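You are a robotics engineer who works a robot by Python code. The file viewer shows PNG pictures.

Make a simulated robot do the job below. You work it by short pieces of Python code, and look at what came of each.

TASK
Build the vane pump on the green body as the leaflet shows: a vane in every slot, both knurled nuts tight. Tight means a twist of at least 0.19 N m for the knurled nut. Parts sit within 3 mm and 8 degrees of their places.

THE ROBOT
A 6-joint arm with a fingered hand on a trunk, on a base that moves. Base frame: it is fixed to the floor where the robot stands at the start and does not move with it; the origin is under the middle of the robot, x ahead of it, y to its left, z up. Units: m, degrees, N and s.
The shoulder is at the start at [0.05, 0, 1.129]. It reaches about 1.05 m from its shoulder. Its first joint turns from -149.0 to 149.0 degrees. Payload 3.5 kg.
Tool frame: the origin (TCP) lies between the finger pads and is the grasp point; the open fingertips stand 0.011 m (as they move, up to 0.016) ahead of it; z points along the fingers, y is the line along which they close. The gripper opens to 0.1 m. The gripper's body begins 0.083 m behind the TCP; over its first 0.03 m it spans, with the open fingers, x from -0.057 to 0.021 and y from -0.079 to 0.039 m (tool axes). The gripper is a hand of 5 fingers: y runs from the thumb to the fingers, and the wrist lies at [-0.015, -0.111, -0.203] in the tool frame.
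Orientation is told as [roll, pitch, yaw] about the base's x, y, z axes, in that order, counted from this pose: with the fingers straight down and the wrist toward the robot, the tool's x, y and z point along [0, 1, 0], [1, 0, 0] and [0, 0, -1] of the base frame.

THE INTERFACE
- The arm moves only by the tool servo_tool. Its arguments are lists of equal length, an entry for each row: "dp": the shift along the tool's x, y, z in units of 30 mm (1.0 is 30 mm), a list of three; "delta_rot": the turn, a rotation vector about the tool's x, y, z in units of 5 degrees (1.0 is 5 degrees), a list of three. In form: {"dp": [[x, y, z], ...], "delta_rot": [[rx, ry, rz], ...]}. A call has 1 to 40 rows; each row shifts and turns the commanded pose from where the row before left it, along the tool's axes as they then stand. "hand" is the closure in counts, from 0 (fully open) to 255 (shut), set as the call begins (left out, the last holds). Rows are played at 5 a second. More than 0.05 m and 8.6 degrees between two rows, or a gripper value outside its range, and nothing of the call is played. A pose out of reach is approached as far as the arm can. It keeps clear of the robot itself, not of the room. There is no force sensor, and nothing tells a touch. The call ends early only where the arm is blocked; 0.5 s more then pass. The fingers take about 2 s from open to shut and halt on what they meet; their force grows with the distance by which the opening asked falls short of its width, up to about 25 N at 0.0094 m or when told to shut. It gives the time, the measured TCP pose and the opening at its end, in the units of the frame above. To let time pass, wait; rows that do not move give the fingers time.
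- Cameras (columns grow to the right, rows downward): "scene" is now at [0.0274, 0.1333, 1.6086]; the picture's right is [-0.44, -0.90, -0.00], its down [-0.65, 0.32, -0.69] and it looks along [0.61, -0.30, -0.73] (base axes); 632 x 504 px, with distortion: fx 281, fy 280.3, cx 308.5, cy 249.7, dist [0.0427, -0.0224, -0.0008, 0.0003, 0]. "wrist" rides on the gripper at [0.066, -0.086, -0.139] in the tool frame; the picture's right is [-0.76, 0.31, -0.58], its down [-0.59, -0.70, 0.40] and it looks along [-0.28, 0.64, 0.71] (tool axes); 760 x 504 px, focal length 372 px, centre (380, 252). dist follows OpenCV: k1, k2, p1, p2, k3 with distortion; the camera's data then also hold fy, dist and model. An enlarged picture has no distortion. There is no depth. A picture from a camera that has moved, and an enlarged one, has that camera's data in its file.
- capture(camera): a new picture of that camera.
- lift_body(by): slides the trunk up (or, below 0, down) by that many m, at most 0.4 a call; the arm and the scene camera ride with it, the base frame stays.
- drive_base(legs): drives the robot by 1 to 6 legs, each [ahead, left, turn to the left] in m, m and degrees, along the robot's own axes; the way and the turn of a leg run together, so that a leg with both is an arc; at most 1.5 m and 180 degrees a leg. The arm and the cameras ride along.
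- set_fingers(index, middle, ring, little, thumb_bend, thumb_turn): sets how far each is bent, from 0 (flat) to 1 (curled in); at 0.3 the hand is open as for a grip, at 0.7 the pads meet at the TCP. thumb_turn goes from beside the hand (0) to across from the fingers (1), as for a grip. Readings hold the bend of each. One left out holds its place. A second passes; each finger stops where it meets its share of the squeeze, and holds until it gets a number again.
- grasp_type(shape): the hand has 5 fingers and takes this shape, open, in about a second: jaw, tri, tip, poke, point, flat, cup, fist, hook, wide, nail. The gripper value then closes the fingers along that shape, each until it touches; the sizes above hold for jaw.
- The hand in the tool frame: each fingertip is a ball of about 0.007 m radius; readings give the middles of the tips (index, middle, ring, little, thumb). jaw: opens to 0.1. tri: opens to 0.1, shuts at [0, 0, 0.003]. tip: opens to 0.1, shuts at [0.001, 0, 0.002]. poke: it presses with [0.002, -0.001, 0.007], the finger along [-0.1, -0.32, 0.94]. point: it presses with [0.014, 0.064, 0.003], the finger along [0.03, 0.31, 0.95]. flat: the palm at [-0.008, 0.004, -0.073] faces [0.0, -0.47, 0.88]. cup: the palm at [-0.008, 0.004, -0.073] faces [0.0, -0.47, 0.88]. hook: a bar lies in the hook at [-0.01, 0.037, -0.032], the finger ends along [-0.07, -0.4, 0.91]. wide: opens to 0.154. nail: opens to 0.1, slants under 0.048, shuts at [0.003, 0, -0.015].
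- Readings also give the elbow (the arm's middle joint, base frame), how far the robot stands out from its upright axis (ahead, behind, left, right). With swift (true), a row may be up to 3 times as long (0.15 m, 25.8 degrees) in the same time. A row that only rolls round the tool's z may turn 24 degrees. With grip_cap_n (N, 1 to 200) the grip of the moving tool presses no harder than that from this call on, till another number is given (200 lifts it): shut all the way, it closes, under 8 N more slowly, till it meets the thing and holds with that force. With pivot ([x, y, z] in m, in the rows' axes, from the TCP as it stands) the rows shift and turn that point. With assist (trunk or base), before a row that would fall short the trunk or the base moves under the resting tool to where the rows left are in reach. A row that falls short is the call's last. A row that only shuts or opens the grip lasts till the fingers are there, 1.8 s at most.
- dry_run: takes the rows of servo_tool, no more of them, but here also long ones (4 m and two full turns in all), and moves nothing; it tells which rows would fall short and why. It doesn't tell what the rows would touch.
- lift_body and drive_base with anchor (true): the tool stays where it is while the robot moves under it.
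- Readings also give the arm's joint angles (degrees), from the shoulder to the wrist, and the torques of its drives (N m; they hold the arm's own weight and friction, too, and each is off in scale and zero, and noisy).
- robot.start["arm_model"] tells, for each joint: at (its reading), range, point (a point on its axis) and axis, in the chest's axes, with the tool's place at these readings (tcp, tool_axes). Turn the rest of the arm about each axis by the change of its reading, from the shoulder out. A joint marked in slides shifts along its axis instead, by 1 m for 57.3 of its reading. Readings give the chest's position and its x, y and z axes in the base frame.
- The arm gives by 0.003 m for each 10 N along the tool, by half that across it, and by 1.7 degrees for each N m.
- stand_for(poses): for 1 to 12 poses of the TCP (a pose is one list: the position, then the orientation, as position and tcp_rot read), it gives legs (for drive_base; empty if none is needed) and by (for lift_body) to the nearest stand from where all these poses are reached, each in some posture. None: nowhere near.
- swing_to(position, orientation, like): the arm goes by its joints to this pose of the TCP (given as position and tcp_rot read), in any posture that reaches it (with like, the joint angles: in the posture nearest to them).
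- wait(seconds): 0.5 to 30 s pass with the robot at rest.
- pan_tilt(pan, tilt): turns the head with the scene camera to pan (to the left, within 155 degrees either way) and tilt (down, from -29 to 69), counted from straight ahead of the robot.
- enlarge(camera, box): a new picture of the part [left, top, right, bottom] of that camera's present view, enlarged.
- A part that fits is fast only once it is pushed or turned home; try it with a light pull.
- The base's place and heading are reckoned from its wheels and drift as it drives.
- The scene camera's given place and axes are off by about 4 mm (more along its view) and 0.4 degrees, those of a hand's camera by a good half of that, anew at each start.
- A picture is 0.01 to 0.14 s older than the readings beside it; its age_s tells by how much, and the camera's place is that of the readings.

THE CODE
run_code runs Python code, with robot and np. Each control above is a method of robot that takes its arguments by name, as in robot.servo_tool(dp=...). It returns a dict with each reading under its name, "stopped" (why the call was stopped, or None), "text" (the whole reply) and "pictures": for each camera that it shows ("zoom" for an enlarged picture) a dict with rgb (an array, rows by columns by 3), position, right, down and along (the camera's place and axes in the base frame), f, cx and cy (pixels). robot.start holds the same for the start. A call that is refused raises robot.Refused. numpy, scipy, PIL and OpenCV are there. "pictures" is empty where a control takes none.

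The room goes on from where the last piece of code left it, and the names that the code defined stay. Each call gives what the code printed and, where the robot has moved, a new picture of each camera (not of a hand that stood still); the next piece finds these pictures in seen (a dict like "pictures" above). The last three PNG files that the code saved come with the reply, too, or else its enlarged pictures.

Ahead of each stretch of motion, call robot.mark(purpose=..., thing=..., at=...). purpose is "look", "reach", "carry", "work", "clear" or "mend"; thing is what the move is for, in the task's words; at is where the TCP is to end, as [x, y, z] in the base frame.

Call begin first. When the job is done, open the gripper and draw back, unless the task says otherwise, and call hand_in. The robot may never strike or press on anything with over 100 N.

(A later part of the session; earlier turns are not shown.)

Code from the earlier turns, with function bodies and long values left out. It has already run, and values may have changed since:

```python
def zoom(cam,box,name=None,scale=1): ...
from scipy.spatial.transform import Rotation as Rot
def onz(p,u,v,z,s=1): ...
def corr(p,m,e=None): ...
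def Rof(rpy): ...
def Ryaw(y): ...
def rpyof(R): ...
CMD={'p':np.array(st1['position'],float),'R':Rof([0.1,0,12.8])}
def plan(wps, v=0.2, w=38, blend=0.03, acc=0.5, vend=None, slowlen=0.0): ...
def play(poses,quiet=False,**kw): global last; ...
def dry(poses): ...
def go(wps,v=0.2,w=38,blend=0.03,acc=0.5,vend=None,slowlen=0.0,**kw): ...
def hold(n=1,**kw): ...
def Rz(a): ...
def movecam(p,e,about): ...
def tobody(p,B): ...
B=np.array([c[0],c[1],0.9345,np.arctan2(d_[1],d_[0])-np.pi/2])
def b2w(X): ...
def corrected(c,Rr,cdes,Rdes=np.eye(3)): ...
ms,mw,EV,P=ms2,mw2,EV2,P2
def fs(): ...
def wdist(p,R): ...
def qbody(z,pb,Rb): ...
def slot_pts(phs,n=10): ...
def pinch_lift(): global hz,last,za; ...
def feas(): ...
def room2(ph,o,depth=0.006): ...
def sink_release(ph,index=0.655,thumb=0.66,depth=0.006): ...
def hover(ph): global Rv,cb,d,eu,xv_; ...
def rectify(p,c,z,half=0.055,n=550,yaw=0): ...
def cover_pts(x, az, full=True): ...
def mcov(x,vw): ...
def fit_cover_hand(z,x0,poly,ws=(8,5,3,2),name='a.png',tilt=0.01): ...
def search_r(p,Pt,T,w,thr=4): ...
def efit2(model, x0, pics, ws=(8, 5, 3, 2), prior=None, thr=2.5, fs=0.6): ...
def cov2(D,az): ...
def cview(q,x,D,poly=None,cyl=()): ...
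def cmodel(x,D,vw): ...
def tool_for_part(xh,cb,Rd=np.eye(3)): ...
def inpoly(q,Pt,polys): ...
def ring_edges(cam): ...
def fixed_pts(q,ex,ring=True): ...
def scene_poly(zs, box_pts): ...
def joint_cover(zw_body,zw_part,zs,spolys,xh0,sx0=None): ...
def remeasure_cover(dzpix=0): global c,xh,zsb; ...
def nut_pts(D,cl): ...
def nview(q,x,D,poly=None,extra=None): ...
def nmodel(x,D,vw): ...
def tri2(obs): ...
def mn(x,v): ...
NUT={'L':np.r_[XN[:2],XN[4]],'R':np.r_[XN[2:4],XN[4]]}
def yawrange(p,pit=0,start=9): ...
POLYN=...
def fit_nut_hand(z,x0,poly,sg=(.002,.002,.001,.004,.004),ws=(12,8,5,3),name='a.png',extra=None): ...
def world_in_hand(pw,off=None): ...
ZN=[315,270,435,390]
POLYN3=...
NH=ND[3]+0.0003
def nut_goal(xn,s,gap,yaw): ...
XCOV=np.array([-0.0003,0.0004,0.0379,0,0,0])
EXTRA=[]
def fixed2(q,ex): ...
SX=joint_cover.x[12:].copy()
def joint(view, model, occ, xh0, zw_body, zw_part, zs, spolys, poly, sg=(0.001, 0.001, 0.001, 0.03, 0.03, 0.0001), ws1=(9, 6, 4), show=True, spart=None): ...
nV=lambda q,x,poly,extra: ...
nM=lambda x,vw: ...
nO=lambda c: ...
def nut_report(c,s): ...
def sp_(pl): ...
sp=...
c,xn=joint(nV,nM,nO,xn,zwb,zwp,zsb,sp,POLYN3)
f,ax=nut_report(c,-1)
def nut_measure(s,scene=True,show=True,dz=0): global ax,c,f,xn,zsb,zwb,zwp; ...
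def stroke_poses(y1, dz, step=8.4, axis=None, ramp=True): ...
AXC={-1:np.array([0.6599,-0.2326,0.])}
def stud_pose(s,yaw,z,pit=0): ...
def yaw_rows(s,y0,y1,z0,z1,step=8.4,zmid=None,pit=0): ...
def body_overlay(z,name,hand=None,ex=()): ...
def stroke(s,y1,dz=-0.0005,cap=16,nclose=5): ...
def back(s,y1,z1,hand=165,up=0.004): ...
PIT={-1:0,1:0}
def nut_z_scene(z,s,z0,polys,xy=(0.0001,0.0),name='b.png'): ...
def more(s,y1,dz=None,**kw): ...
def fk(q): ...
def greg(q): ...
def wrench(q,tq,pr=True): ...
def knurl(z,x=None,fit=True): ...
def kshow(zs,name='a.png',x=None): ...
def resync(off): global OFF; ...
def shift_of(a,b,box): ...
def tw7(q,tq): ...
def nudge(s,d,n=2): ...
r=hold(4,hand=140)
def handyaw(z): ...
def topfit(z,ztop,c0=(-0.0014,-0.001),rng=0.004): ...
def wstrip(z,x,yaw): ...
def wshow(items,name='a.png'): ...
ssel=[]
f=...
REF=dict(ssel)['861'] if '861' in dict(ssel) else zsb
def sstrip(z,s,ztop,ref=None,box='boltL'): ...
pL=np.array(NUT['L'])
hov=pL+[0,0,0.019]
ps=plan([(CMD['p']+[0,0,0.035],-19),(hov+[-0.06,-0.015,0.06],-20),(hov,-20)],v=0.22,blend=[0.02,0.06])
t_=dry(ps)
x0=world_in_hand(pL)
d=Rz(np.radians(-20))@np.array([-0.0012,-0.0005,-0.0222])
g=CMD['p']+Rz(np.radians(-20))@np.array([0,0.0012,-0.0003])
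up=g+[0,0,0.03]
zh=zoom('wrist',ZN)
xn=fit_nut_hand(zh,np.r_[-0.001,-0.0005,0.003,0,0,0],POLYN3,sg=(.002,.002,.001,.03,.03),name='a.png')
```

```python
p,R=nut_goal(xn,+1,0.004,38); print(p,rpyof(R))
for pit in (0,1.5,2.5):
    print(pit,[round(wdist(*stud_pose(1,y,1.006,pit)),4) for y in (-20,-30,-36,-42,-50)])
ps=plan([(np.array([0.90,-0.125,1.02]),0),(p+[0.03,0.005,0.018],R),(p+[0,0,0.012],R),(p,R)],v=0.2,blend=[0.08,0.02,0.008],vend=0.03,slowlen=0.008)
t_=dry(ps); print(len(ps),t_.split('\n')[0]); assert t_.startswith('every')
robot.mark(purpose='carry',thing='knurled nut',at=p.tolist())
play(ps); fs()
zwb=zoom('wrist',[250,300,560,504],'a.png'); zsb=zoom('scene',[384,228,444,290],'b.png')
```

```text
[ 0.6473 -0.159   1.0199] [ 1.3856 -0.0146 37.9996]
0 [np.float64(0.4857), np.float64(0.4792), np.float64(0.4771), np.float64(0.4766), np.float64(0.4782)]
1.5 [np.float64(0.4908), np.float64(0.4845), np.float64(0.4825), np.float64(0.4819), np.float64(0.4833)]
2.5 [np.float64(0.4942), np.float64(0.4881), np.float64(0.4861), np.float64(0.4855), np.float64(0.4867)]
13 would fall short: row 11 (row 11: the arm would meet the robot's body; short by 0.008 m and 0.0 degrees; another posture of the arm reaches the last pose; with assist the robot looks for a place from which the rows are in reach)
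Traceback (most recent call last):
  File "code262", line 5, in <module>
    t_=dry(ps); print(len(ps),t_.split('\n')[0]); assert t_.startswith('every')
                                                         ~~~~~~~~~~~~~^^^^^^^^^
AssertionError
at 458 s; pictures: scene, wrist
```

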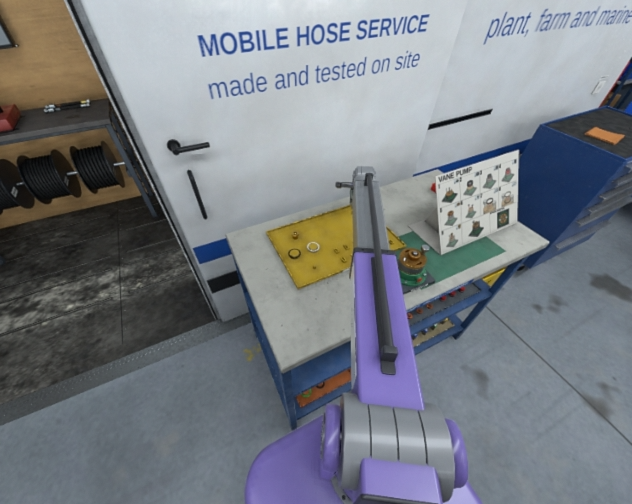

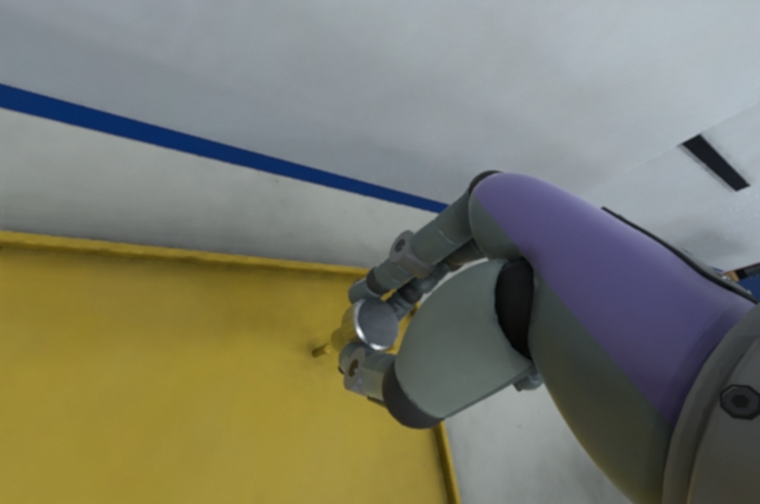

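```python
e=rpyof(R)
def Ry_(y): return Rof([e[0],e[1],y])
for ya,yb,yc in ((28,33,38),(24,29,36),(20,26,32)):
    p,R=nut_goal(xn,+1,0.004,yc)
    ps=plan([(np.array([0.90,-0.125,1.02]),-3),(p+[0.03,0.005,0.014],Ry_(ya)),(p+[0,0,0.008],Ry_(yb)),(p,R)],v=0.2,blend=[0.08,0.02,0.006],vend=0.03,slowlen=0.006)
    t_=dry(ps); print(len(ps),t_.split('\n')[0])
    if t_.startswith('every'): break
assert t_.startswith('every')
robot.mark(purpose='carry',thing='knurled nut',at=p.tolist())
play(ps); fs()
zwb=zoom('wrist',[230,290,540,504],'a.png'); zsb=zoom('scene',[384,228,444,290],'b.png')
```

```text
14 every row is in reach
t=461.7 rows=14 pos=[0.6479, -0.1585, 1.0187] rot=[1.3, 0.0, 37.7] err_mm=[ 0.6  0.5 -1.2] err_deg=[-0.08 -0.04 -0.3 ] w=0.0161 stop=None
   q=[57.6, 91.2, 0.0, 5.8, 36.8, -87.5, -82.5] tq=[0.12, 21.8, 0.08, -0.42, 0.91, 0.24, 0.0] chestz=1.2091
461.7 w 0.0161 [0.65, 0.65, 1.0, 1.0, 0.63, 1.0] [0.0089, 0.0142, 0.0039] [-0.0004, -0.0165, 0.0027]
at 462 s; pictures: scene, wrist, a.png, b.png
```

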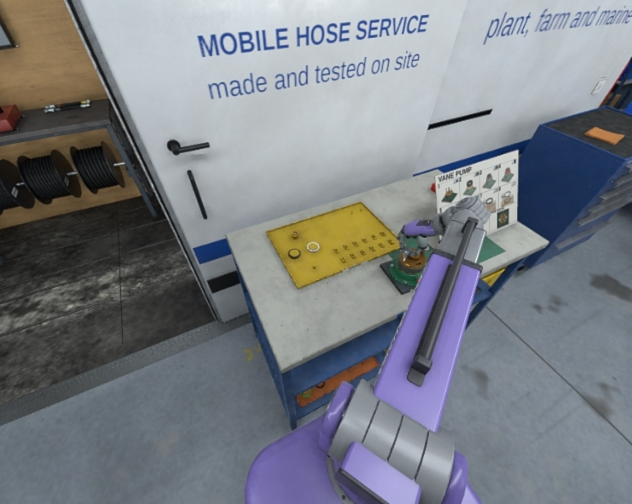

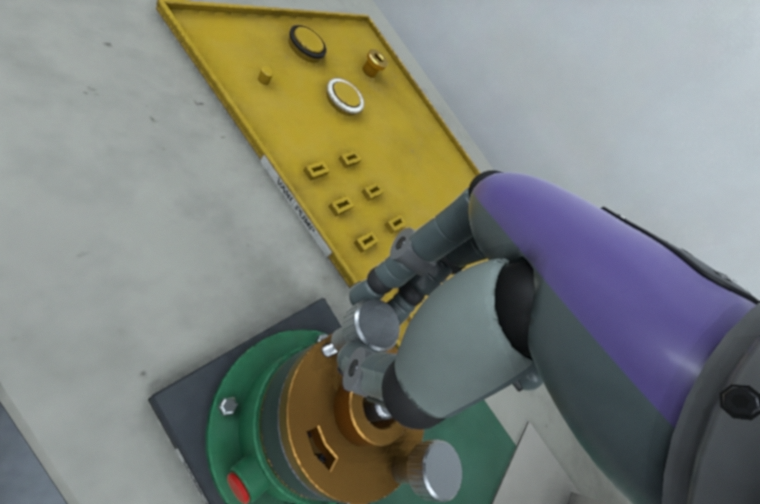

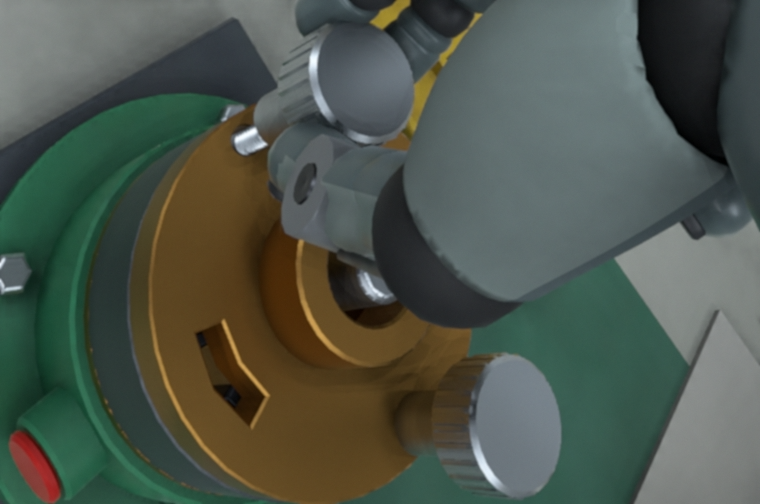

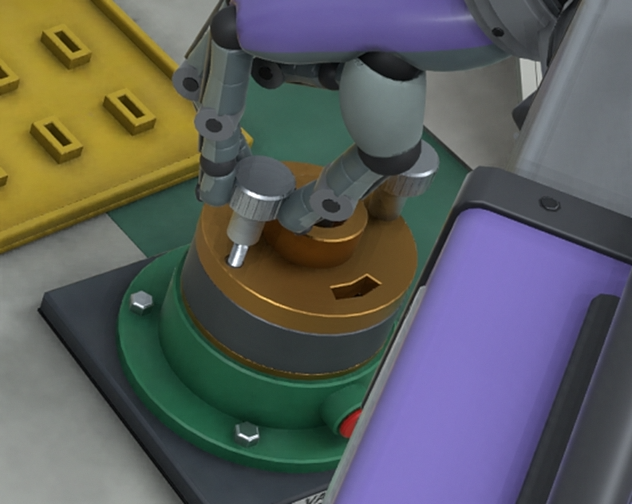

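```python
q=movecam(tobody(corr(REF,ms),B),SX,np.zeros(3))
z816=dict(ssel)['816']
for nm,bx,zz in (('slotF',(320,265,390,310),.0382),('slotB',(235,170,285,203),.0382),('boss',(275,215,365,250),.0563)):
    d=shift_of(z816,REF,bx); c_=np.array([(bx[0]+bx[2])/2,(bx[1]+bx[3])/2]); a=onz(q,*c_,zz) if onz.__code__.co_argcount==4 else onz(q,c_,zz); b=onz(q,*(c_+d),zz) if onz.__code__.co_argcount==4 else onz(q,c_+d,zz)
    print(nm,d,(a*1e3).round(1),((b-a)*1e3).round(2))
print(XCOV)
```

```text
Traceback (most recent call last):
  File "code264", line 4, in <module>
    d=shift_of(z816,REF,bx); c_=np.array([(bx[0]+bx[2])/2,(bx[1]+bx[3])/2]); a=onz(q,*c_,zz) if onz.__code__.co_argcount==4 else onz(q,c_,zz); b=onz(q,*(c_+d),zz) if onz.__code__.co_argcount==4 else onz(q,c_+d,zz)
                                                                                                                                 ~~~^^^^^^^^^
TypeError: onz() missing 1 required positional argument: 'z'
at 462 s; pictures: none, as the robot has not moved
```

```python
ds=[]
for nm,bx,zz in (('slotF',(320,265,390,310),.0382),('slotB',(235,170,285,203),.0382),('boss',(275,215,365,250),.0563)):
    d=shift_of(z816,REF,bx); c_=np.array([(bx[0]+bx[2])/2,(bx[1]+bx[3])/2]); a=onz(q,*c_,zz); b=onz(q,*(c_+d),zz); ds.append(b-a)
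    print(nm,d,(a*1e3).round(1),((b-a)*1e3).round(2))
print(XCOV)
XCOV=np.array(XCOV,float); XCOV[:2]+=np.mean(ds,0)[:2]; print(XCOV)
spR=sp
sp=[np.array([(470,165),(425,290),(330,504),(700,504),(700,0),(520,0),(520,165)]),np.array([(190,0),(190,210),(230,210),(238,160),(260,145),(260,0)]),np.array([(278,210),(282,236),(320,232),(360,215),(420,170),(430,60),(335,60),(335,165),(298,185)])]
WB=[130,280,470,504]
nut_measure(+1)
```

```text
slotF [-1.26 -0.75] [-30.6   0.4  38.2] [0.53 0.22 0.  ]
slotB [-1.35 -0.57] [31.6  2.3 38.2] [0.5  0.33 0.  ]
boss [-1.2  -0.79] [-11.6   9.5  56.3] [0.55 0.19 0.  ]
[-0.0003  0.0004  0.0379  0.      0.      0.    ]
[0.0002 0.0006 0.0379 0.     0.     0.    ]
n [108, 31, 156, 54] med 0.24 hand off [ 0.21  1.88 -0.31] in hand [-0.3   0.73  3.88] [-2.37 -0.1  -0.  ]
nut top [-0.09  1.84 89.69] foot [ 0.38  1.18 54.59] axis lean deg [-0.77  1.08]
at 462 s; pictures: a.png, b.png
```

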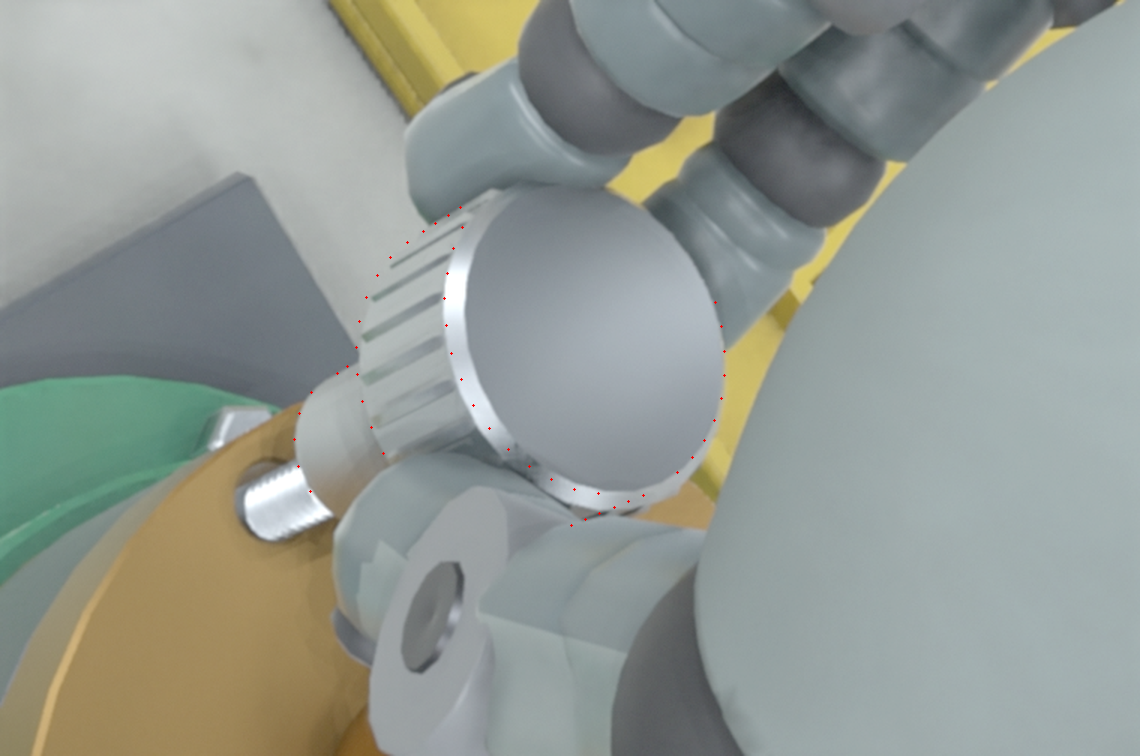

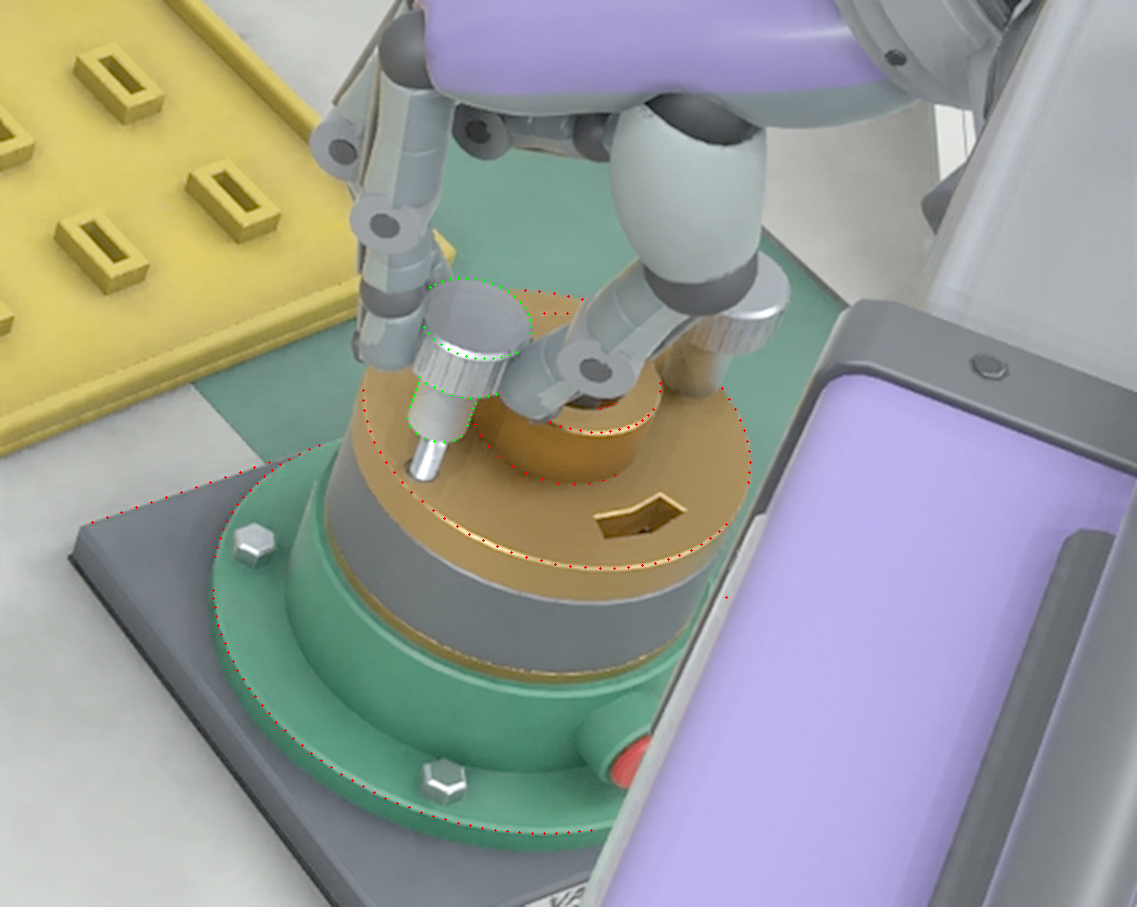

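```python
Rr=Rot.from_euler('xyz',c[3:]*0.7).as_matrix()
cc=c[:3].copy(); cc[:2]=np.array([0,.0375])+f[:2]+(Rr[:,2]*NH)[:2]
p1,R1=corrected(cc,Rr,np.array([0,.0375,0.0525+NH])); p2=p1-[0,0,0.0065]
print(rpyof(R1),(p1-CMD['p'])*1e3)
ps=[(p1,R1),(p1-[0,0,0.001],R1),(p1-[0,0,0.003],R1),(p1-[0,0,0.005],R1),(p2,R1)]
assert dry(ps).startswith('every')
robot.mark(purpose='carry',thing='knurled nut',at=p2.tolist())
r=play(ps); tw7(r['joint angles'],r['joint torques']); OFF=joint.off.copy()
nut_measure(+1,dz=12)
```

```text
[ 2.3103 -0.0458 17.8418] [-0.6022 -1.5656 -2.1067]
Traceback (most recent call last):
  File "code266", line 8, in <module>
    r=play(ps); tw7(r['joint angles'],r['joint torques']); OFF=joint.off.copy()
  File "code16", line 41, in play
    r=robot.servo_tool(dp=dp,delta_rot=dr,**kw); last=r
Refused: row 1 steps farther than a row can; nothing moved
at 462 s; pictures: scene, wrist
```

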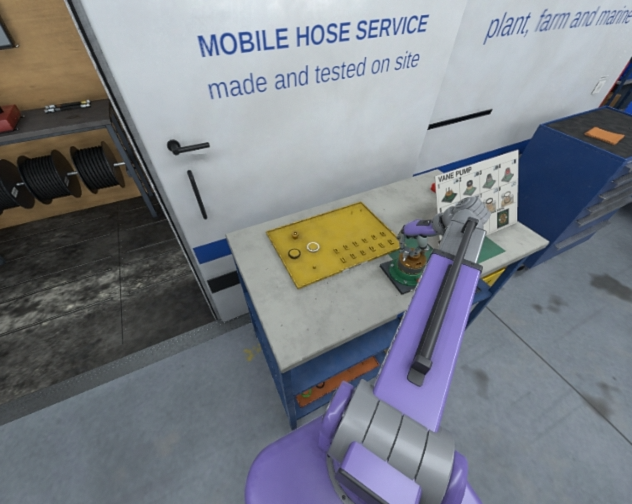

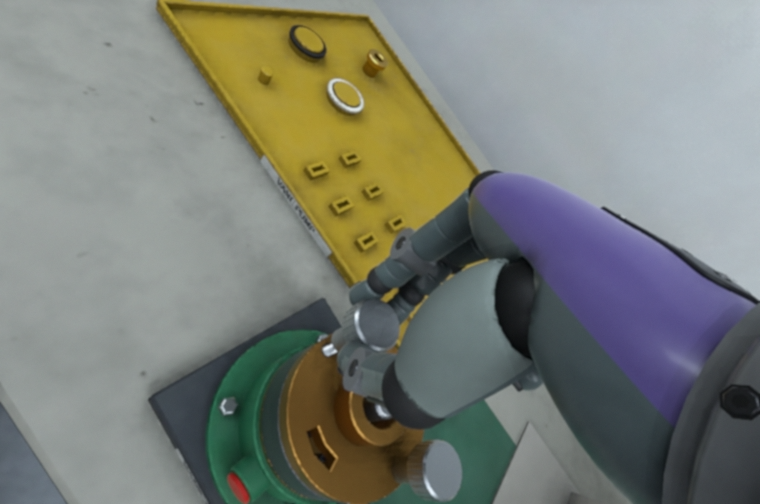

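```python
def tiltR(ax,k=1.0):
    v=np.cross([0,0,1.],ax); return Rot.from_rotvec(v*k).as_matrix()
Rr=tiltR(ax,0.7)
cc=c[:3].copy(); cc[:2]=np.array([0,.0375])+f[:2]+(Rr[:,2]*NH)[:2]
p1,R1=corrected(cc,Rr,np.array([0,.0375,0.0525+NH])); p2=p1-[0,0,0.0065]
print(rpyof(R1),(p1-CMD['p'])*1e3)
ps=[(p1,R1),(p1-[0,0,0.001],R1),(p1-[0,0,0.003],R1),(p1-[0,0,0.005],R1),(p2,R1)]
assert dry(ps).startswith('every') and abs(rpyof(R1)[2]-38)<1
robot.mark(purpose='carry',thing='knurled nut',at=p2.tolist())
OFF=joint.off.copy(); r=play(ps); tw7(r['joint angles'],r['joint torques'])
nut_measure(+1,dz=12)
```

```text
[ 2.3044  0.0934 38.0003] [ 0.1688 -1.5842 -2.1039]
t=462.9 rows=5 pos=[0.647, -0.1604, 1.0108] rot=[2.0, -0.2, 37.7] err_mm=[-0.5  0.2 -0.5] err_deg=[-0.06 -0.42 -0.3 ] w=0.0161 stop=None
   q=[57.8, 90.4, 0.0, 6.1, 37.0, -87.5, -82.8] tq=[0.29, 21.96, 0.67, -0.46, 0.79, 0.23, -0.14] chestz=1.2091
   F tool [-0.  -0.3  1.2] d7 -0.10 twist(j7) -0.16 Mz -0.04
n [108, 31, 152, 57] med 0.22 hand off [0.46 1.47 0.34] in hand [-0.44  0.12  3.62] [-1.02 -0.59  0.  ]
nut top [ 0.2  -0.83 81.46] foot [ 0.25 -0.2  46.35] axis lean deg [-0.08 -1.03]
at 463 s; pictures: scene, wrist, a.png, b.png
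```

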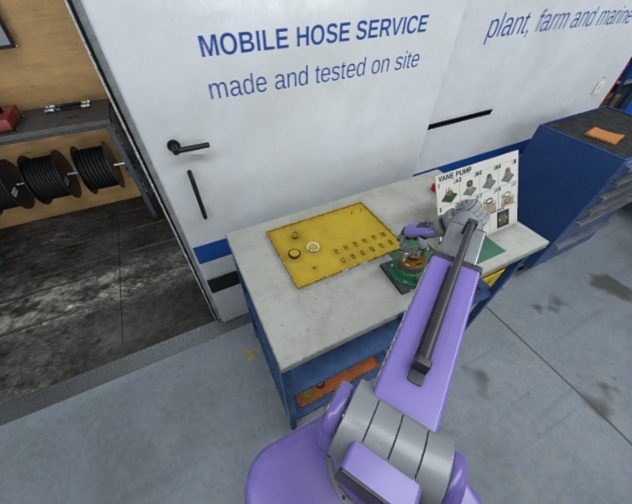

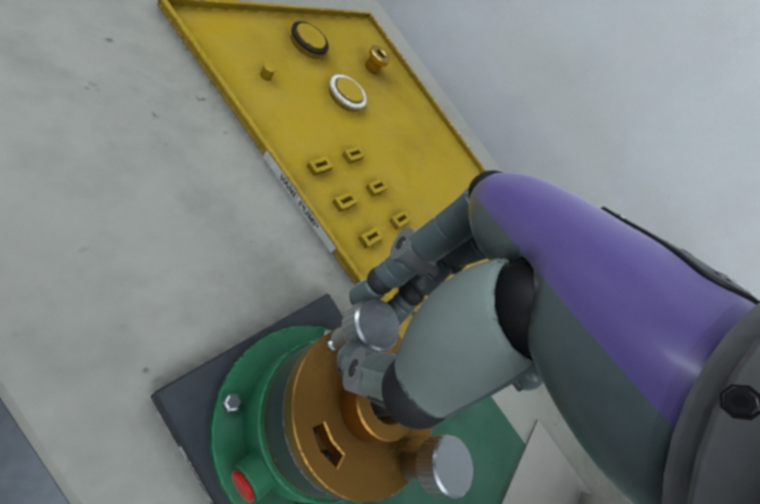

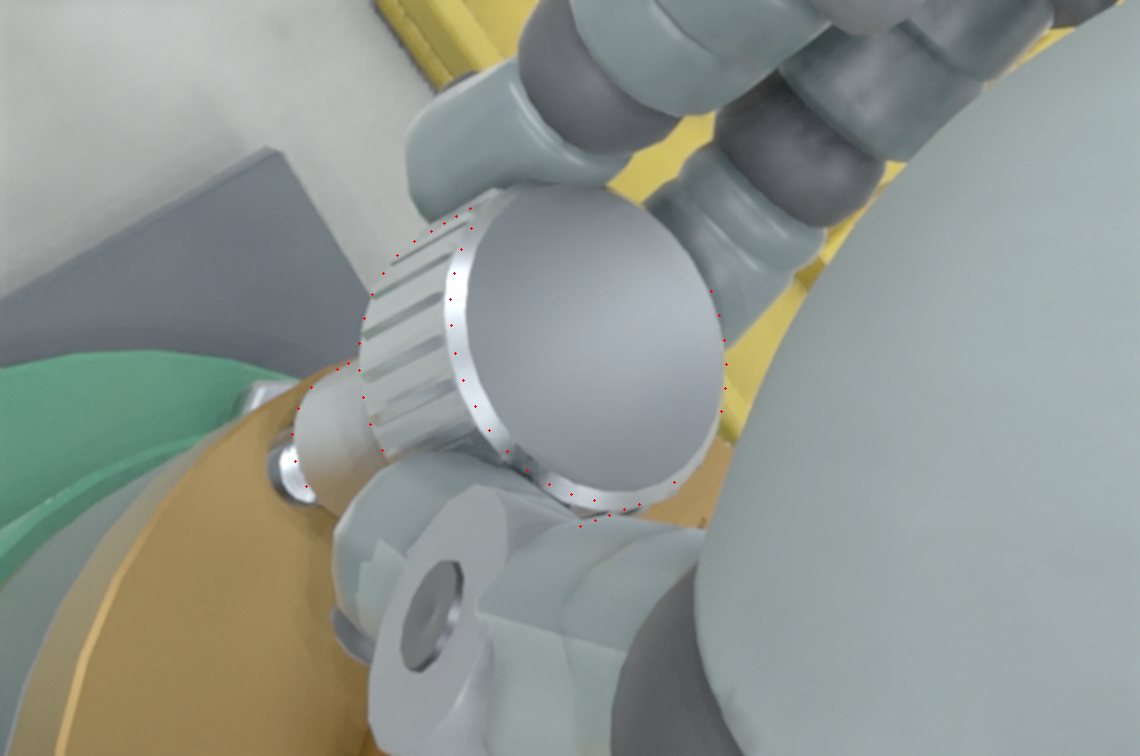

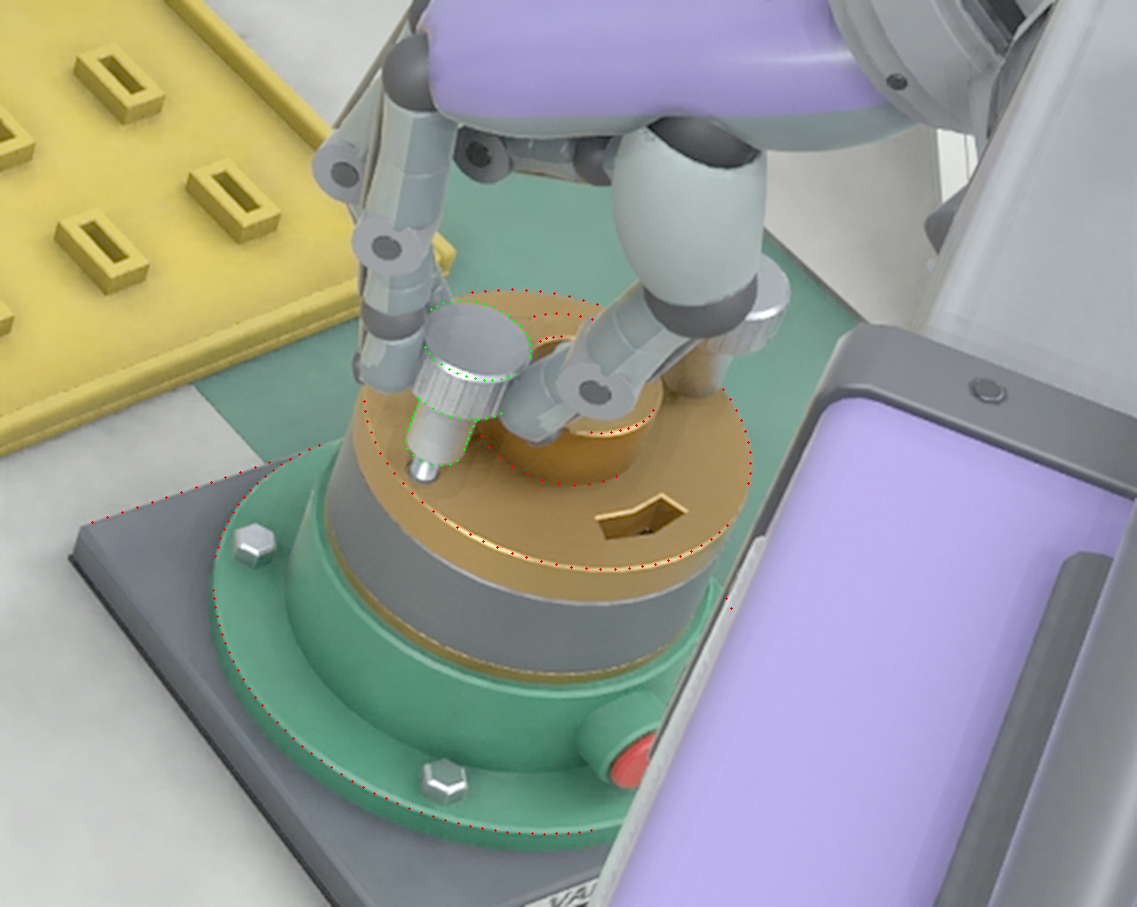

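```python
resync([0.0003,0.0015,0.0003])
XH=np.array([-0.0004,0.0003,0.0036])
def held_pose(yaw,ztop,roll=1.5,pit=1.0):
    R=Rof([roll,pit,yaw]); return b2w(np.array([0,.0375,ztop]))-R@Ryaw(0).T@XH,R
ps=[held_pose(38,0.080,1.9,0.4),held_pose(38,0.0785,1.6,0.7),held_pose(38,0.0774)]
n=26; w=np.ones(n); w[[0,-1]]=0.3; w[[1,-2]]=0.7; k=np.cumsum(w)/w.sum()
ps2=[held_pose(38-198*a,0.0772-0.0012*min(1,a*1.5)) for a in k]
t_=dry(ps+ps2); print(t_.split('\n')[0],(ps[0][0]-CMD['p'])*1e3)
robot.mark(purpose='carry',thing='knurled nut',at=ps[-1][0].tolist())
r=play(ps); tw7(r['joint angles'],r['joint torques'])
nut_measure(+1,dz=19)
```

```text
every row is in reach [-0.1161  0.5778 -1.4194]
t=463.9 rows=3 pos=[0.6469, -0.1592, 1.0078] rot=[1.3, 0.8, 37.8] err_mm=[-0.7 -0.7  0.2] err_deg=[-0.03 -0.28 -0.2 ] w=0.0156 stop=None
   q=[57.4, 90.1, 0.0, 5.9, 36.1, -86.7, -83.0] tq=[0.67, 20.82, 0.31, 1.1, 0.71, 0.7, -0.1] chestz=1.2091
   F tool [-1.7  0.1  3.1] d7 -0.07 twist(j7) -0.00 Mz 0.08
n [108, 37, 148, 57] med 0.21 hand off [-0.    0.41 -0.16] in hand [-0.46  0.24  3.36] [-1.62 -1.13  0.  ]
nut top [ 0.02  0.35 77.  ] foot [ 0.29  0.15 41.88] axis lean deg [-0.44  0.32]
at 464 s; pictures: scene, wrist, a.png, b.png
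```

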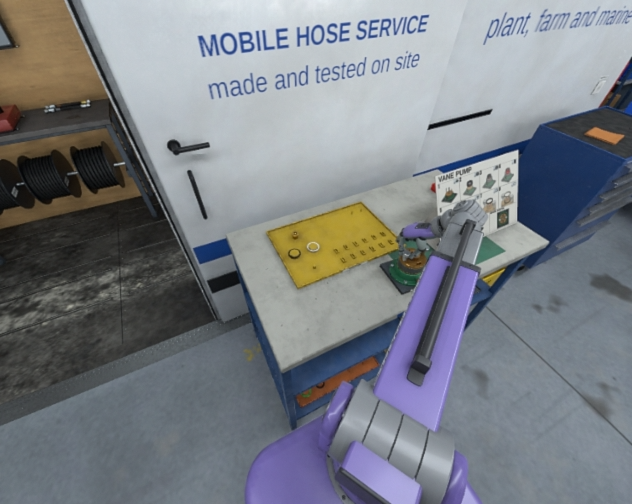

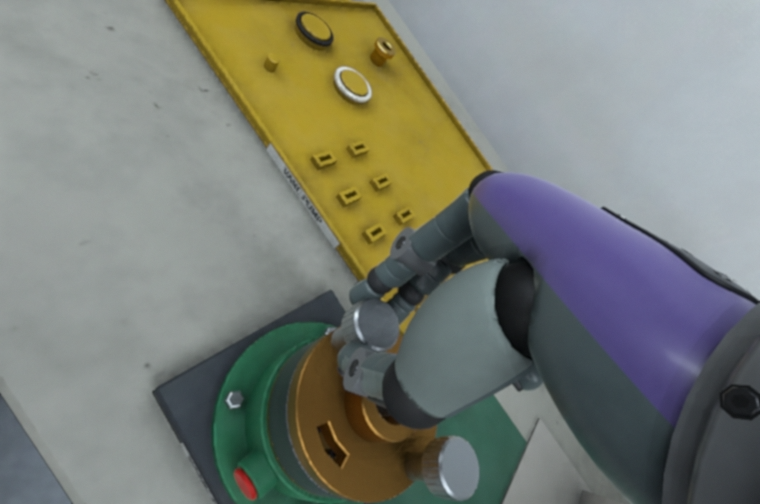

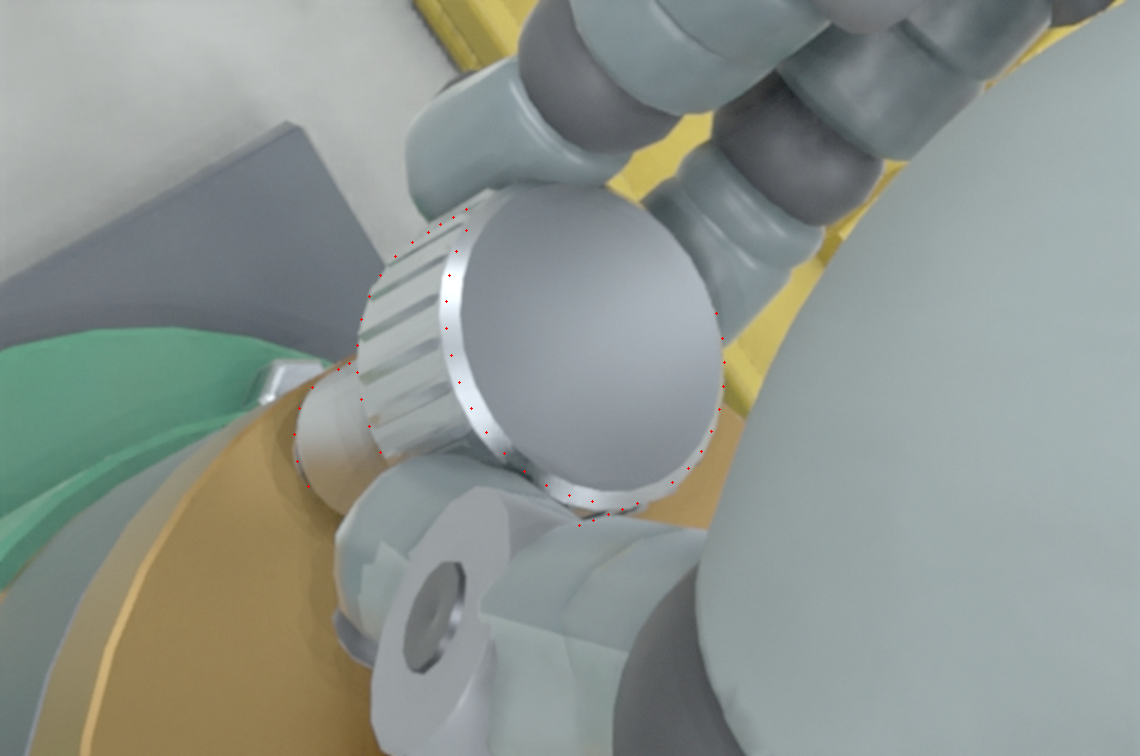

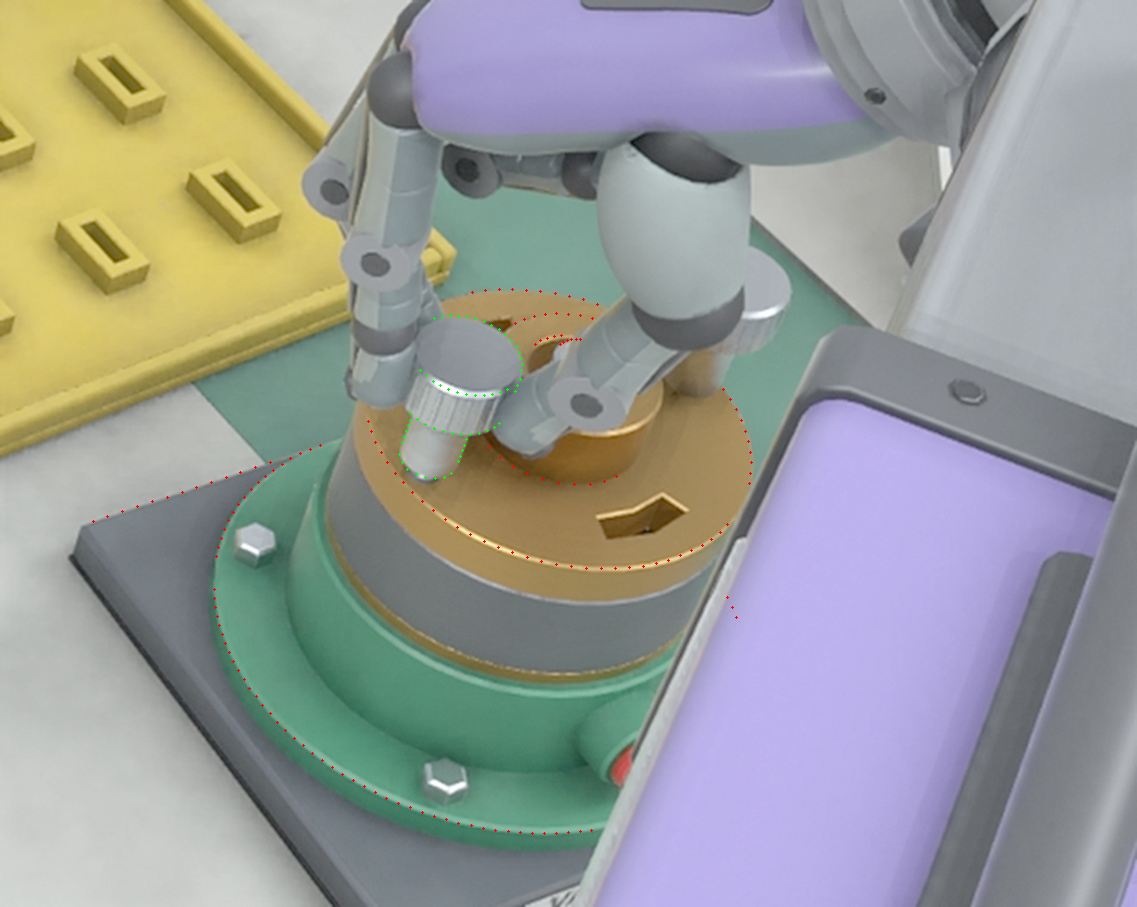

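```python
robot.mark(purpose='work',thing='knurled nut',at=ps2[-1][0].tolist())
r=play(ps2); tw7(r['joint angles'],r['joint torques']); fs()
PIT[1]=1.2; AXC[1]=b2w(np.array([0,.0375,0.]))*[1,1,0]
for y1 in (88,84,80,76):
    ps=[(CMD['p'],CMD['R'])]*3+yaw_rows(1,CMD['yaw'],y1,CMD['p'][2],B[2]+0.0765-0.0038,zmid=B[2]+0.0765,pit=PIT[1])
    t_=dry(ps); print(y1,len(ps),t_.split('\n')[0])
    if t_.startswith('every'): break
zw=zoom('wrist',ZN,'a.png')
```

```text
t=469.4 rows=26 pos=[0.6479, -0.1615, 1.0066] rot=[1.9, 0.8, -157.4] err_mm=[ 1.  -3.   0.4] err_deg=[-0.45  0.04  2.59] w=0.0164 stop=None
   q=[37.5, 90.0, 0.0, 9.2, -29.2, -112.4, 127.3] tq=[1.75, 25.08, 0.4, 4.8, -1.28, 1.22, 0.21] chestz=1.2104
   F tool [ 6.6 -1.1 -0.4] d7 0.25 twist(j7) -0.10 Mz -0.15
469.4 w 0.0164 [0.66, 0.64, 1.0, 1.0, 0.65, 1.0] [0.0094, 0.0125, 0.0018] [-0.0023, -0.0168, 0.0026]
88 35 every row is in reach
at 469 s; pictures: scene, wrist, a.png
```

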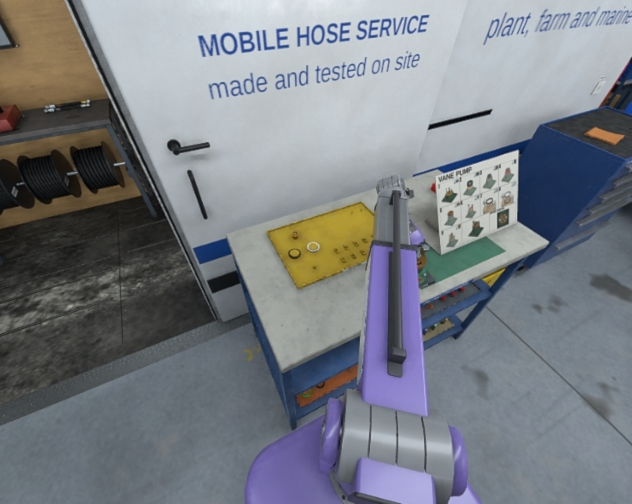

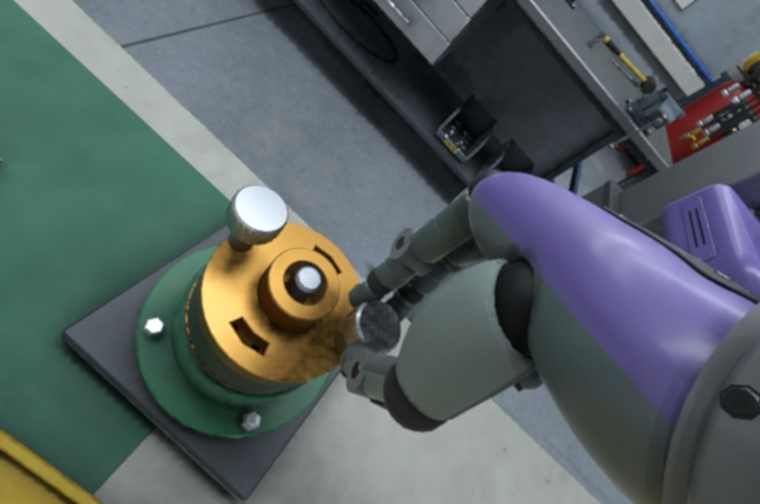

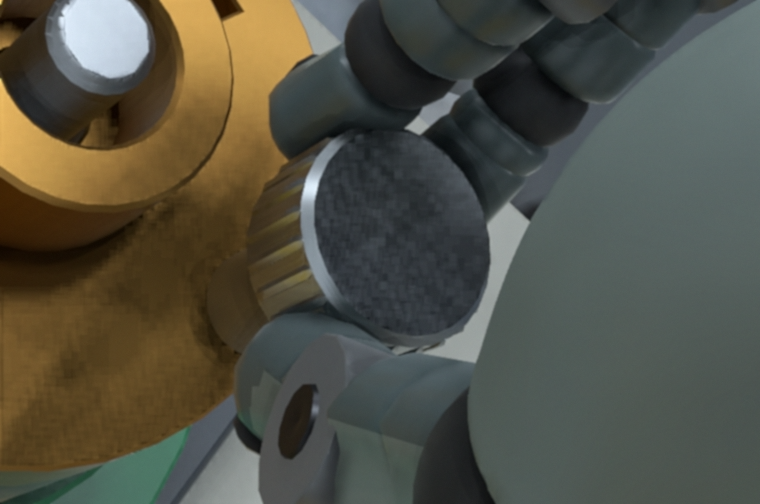

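```python
robot.mark(purpose='work',thing='knurled nut',at=CMD['p'].tolist())
r=hold(3,hand=160); print(r['text'][:400])
```

```text
t=471.3 rows=3 pos=[0.6487, -0.1612, 1.0049] rot=[1.5, 1.0, -157.3] err_mm=[ 1.8 -2.7 -1.3] err_deg=[0.  0.  2.7] w=0.039 stop=None
   q=[37.7, 90.0, 0.0, 9.2, -29.0, -112.3, 127.1] tq=[0.29, 23.05, -0.15, -1.01, -0.63, -0.36, -0.04] chestz=1.2096
time_s: 471.3
position: [0.6487, -0.1612, 1.0049]
tcp_rot: [1.5, 1.0, -157.3]
grip_width: 0.039
shape: tri
bend: [0.56, 0.55, 0.94, 0.96, 0.55, 1.0]
fingertips: [[0.0094, 0.0253, 0.0046], [-0.0085, 0.026, 0.003], [-0.0242, -0.0169, -0.0415], [-0.033, -0.0163, -0.0494], [-0.0009, -0.0273, 0.0032]]
joint angles: [37.7, 90.0, 0.0, 9.2, -29.0, -112.3, 127.1]
joint torques: [0.29, 23.05, -0.15, -1.01,
at 471 s; pictures: scene, wrist
```

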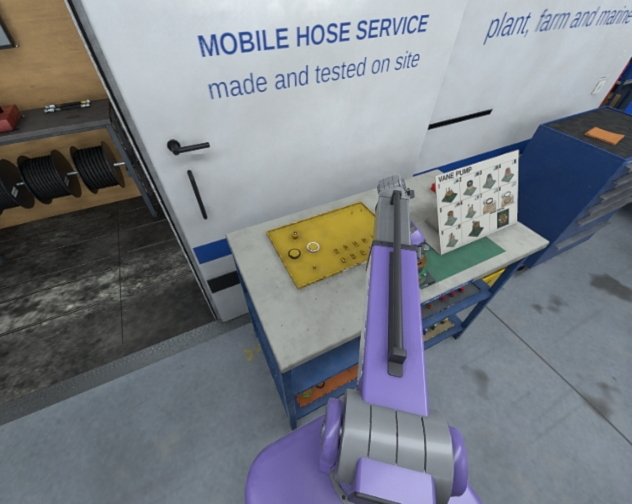

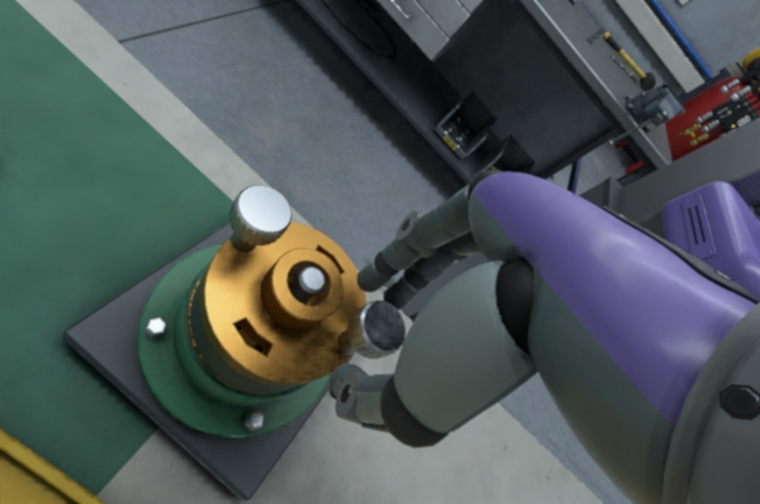

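```python
CMD['R']=Rof([1.5,1.0,-157.4]); CMD['yaw']=-157.4
resync([0.0015,-0.0019,-0.0008])
WB=[60,180,400,504]; xn=world_in_hand(b2w(np.array([0,.0375,.0764]))); print(xn)
nut_measure(+1,scene=False)
```

```text
[ 0.0002 -0.002   0.0049 -0.0262 -0.0174  0.    ]
n [196, 25] med 0.46 hand off [ 0.04 -0.64  0.75] in hand [-0.19 -2.98  3.77] [-1.92 -1.81  0.  ]
nut top [ 0.18  0.42 76.04] foot [-0.62  0.51 40.93] axis lean deg [ 1.31 -0.14]
at 471 s; pictures: a.png, b.png
```

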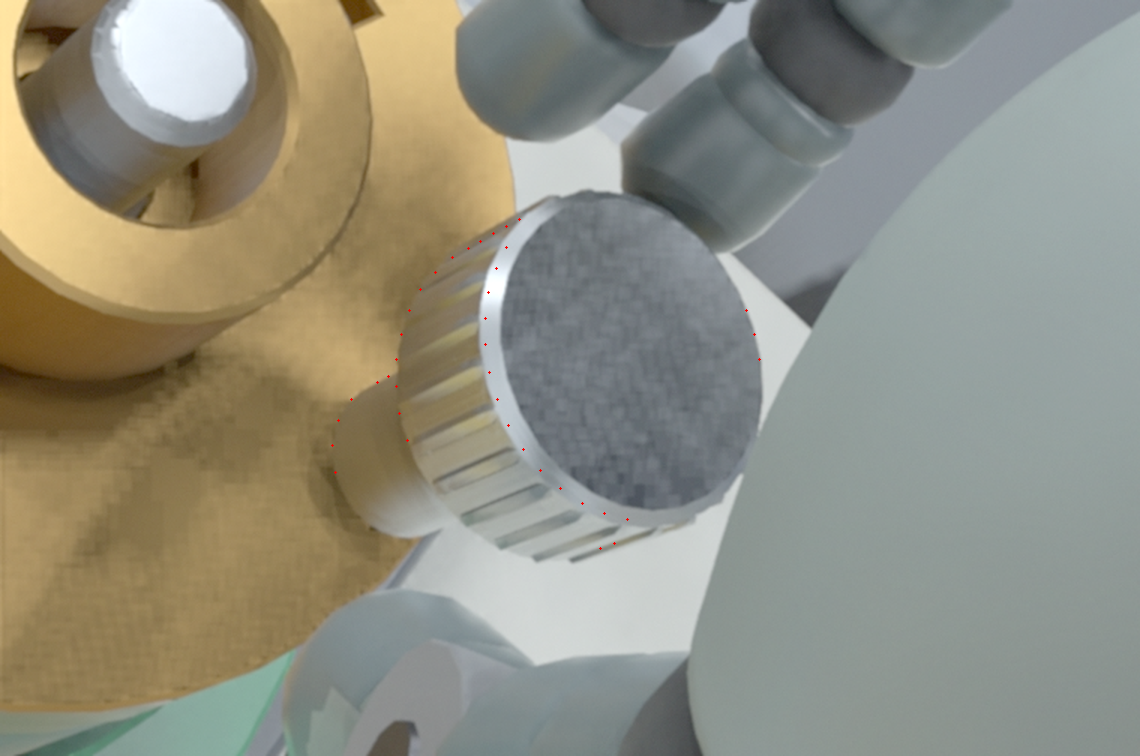

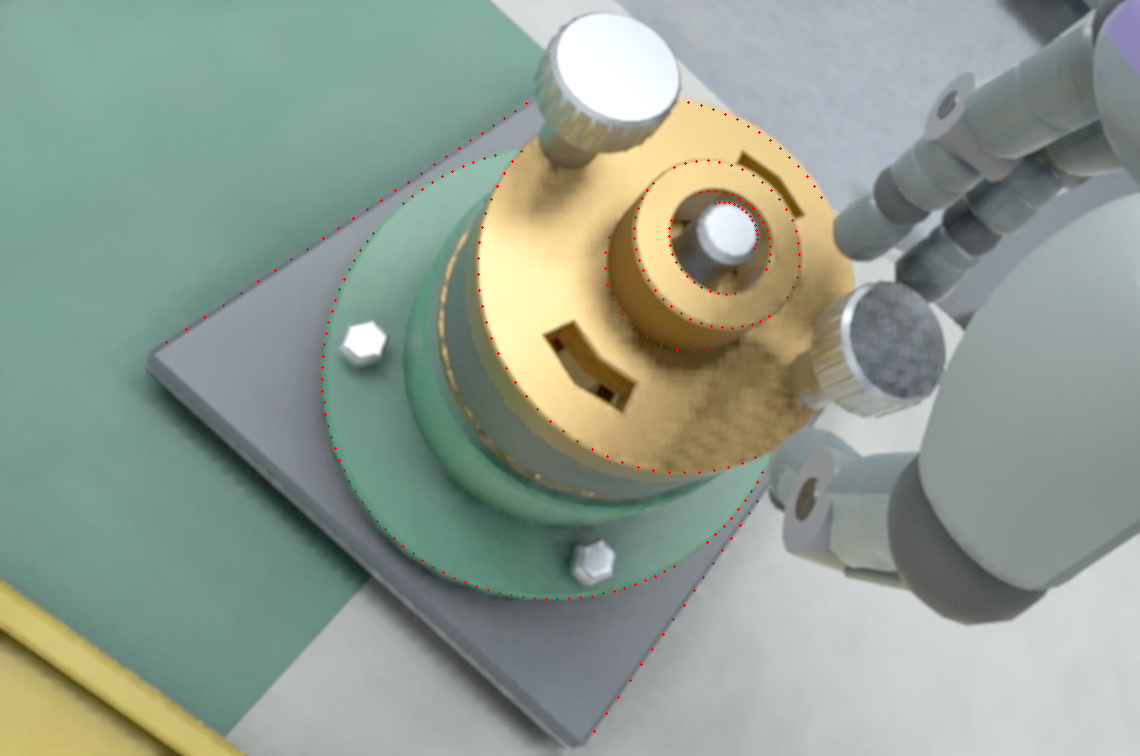

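```python
resync([0,-0.0004,0.0005])
def back(s,y1,z1,hand=165,up=0.004,nopen=3):
    ps=[(CMD['p'],CMD['R'])]*nopen+yaw_rows(s,CMD['yaw'],y1,CMD['p'][2],z1,zmid=z1+up,pit=PIT[s])
    t_=dry(ps); assert t_.startswith('every'),t_
    robot.mark(purpose='work',thing='knurled nut',at=ps[-1][0].tolist())
    return play(ps,hand=hand)
back(1,88,B[2]+0.0764-0.0036,hand=160,nopen=0,up=0.003); fs()
zs_=zoom('scene',[384,228,444,290],'a.png'); zw=zoom('wrist',ZN,'c.png')
```

```text
t=478.2 rows=32 pos=[0.6473, -0.1575, 1.0064] rot=[0.0, 1.4, 88.1] err_mm=[ 0.6 -0.4 -0.2] err_deg=[-0.2   0.01  0.1 ] w=0.039 stop=None
   q=[53.6, 90.2, 0.0, 10.4, 29.1, -111.7, -123.2] tq=[-0.26, 24.39, 0.38, -0.27, 0.73, -0.35, 0.06] chestz=1.2096
478.2 w 0.039 [0.56, 0.55, 0.93, 0.96, 0.55, 1.0] [0.0094, 0.0253, 0.0046] [-0.0009, -0.0273, 0.0032]
at 478 s; pictures: scene, wrist, a.png, c.png
```

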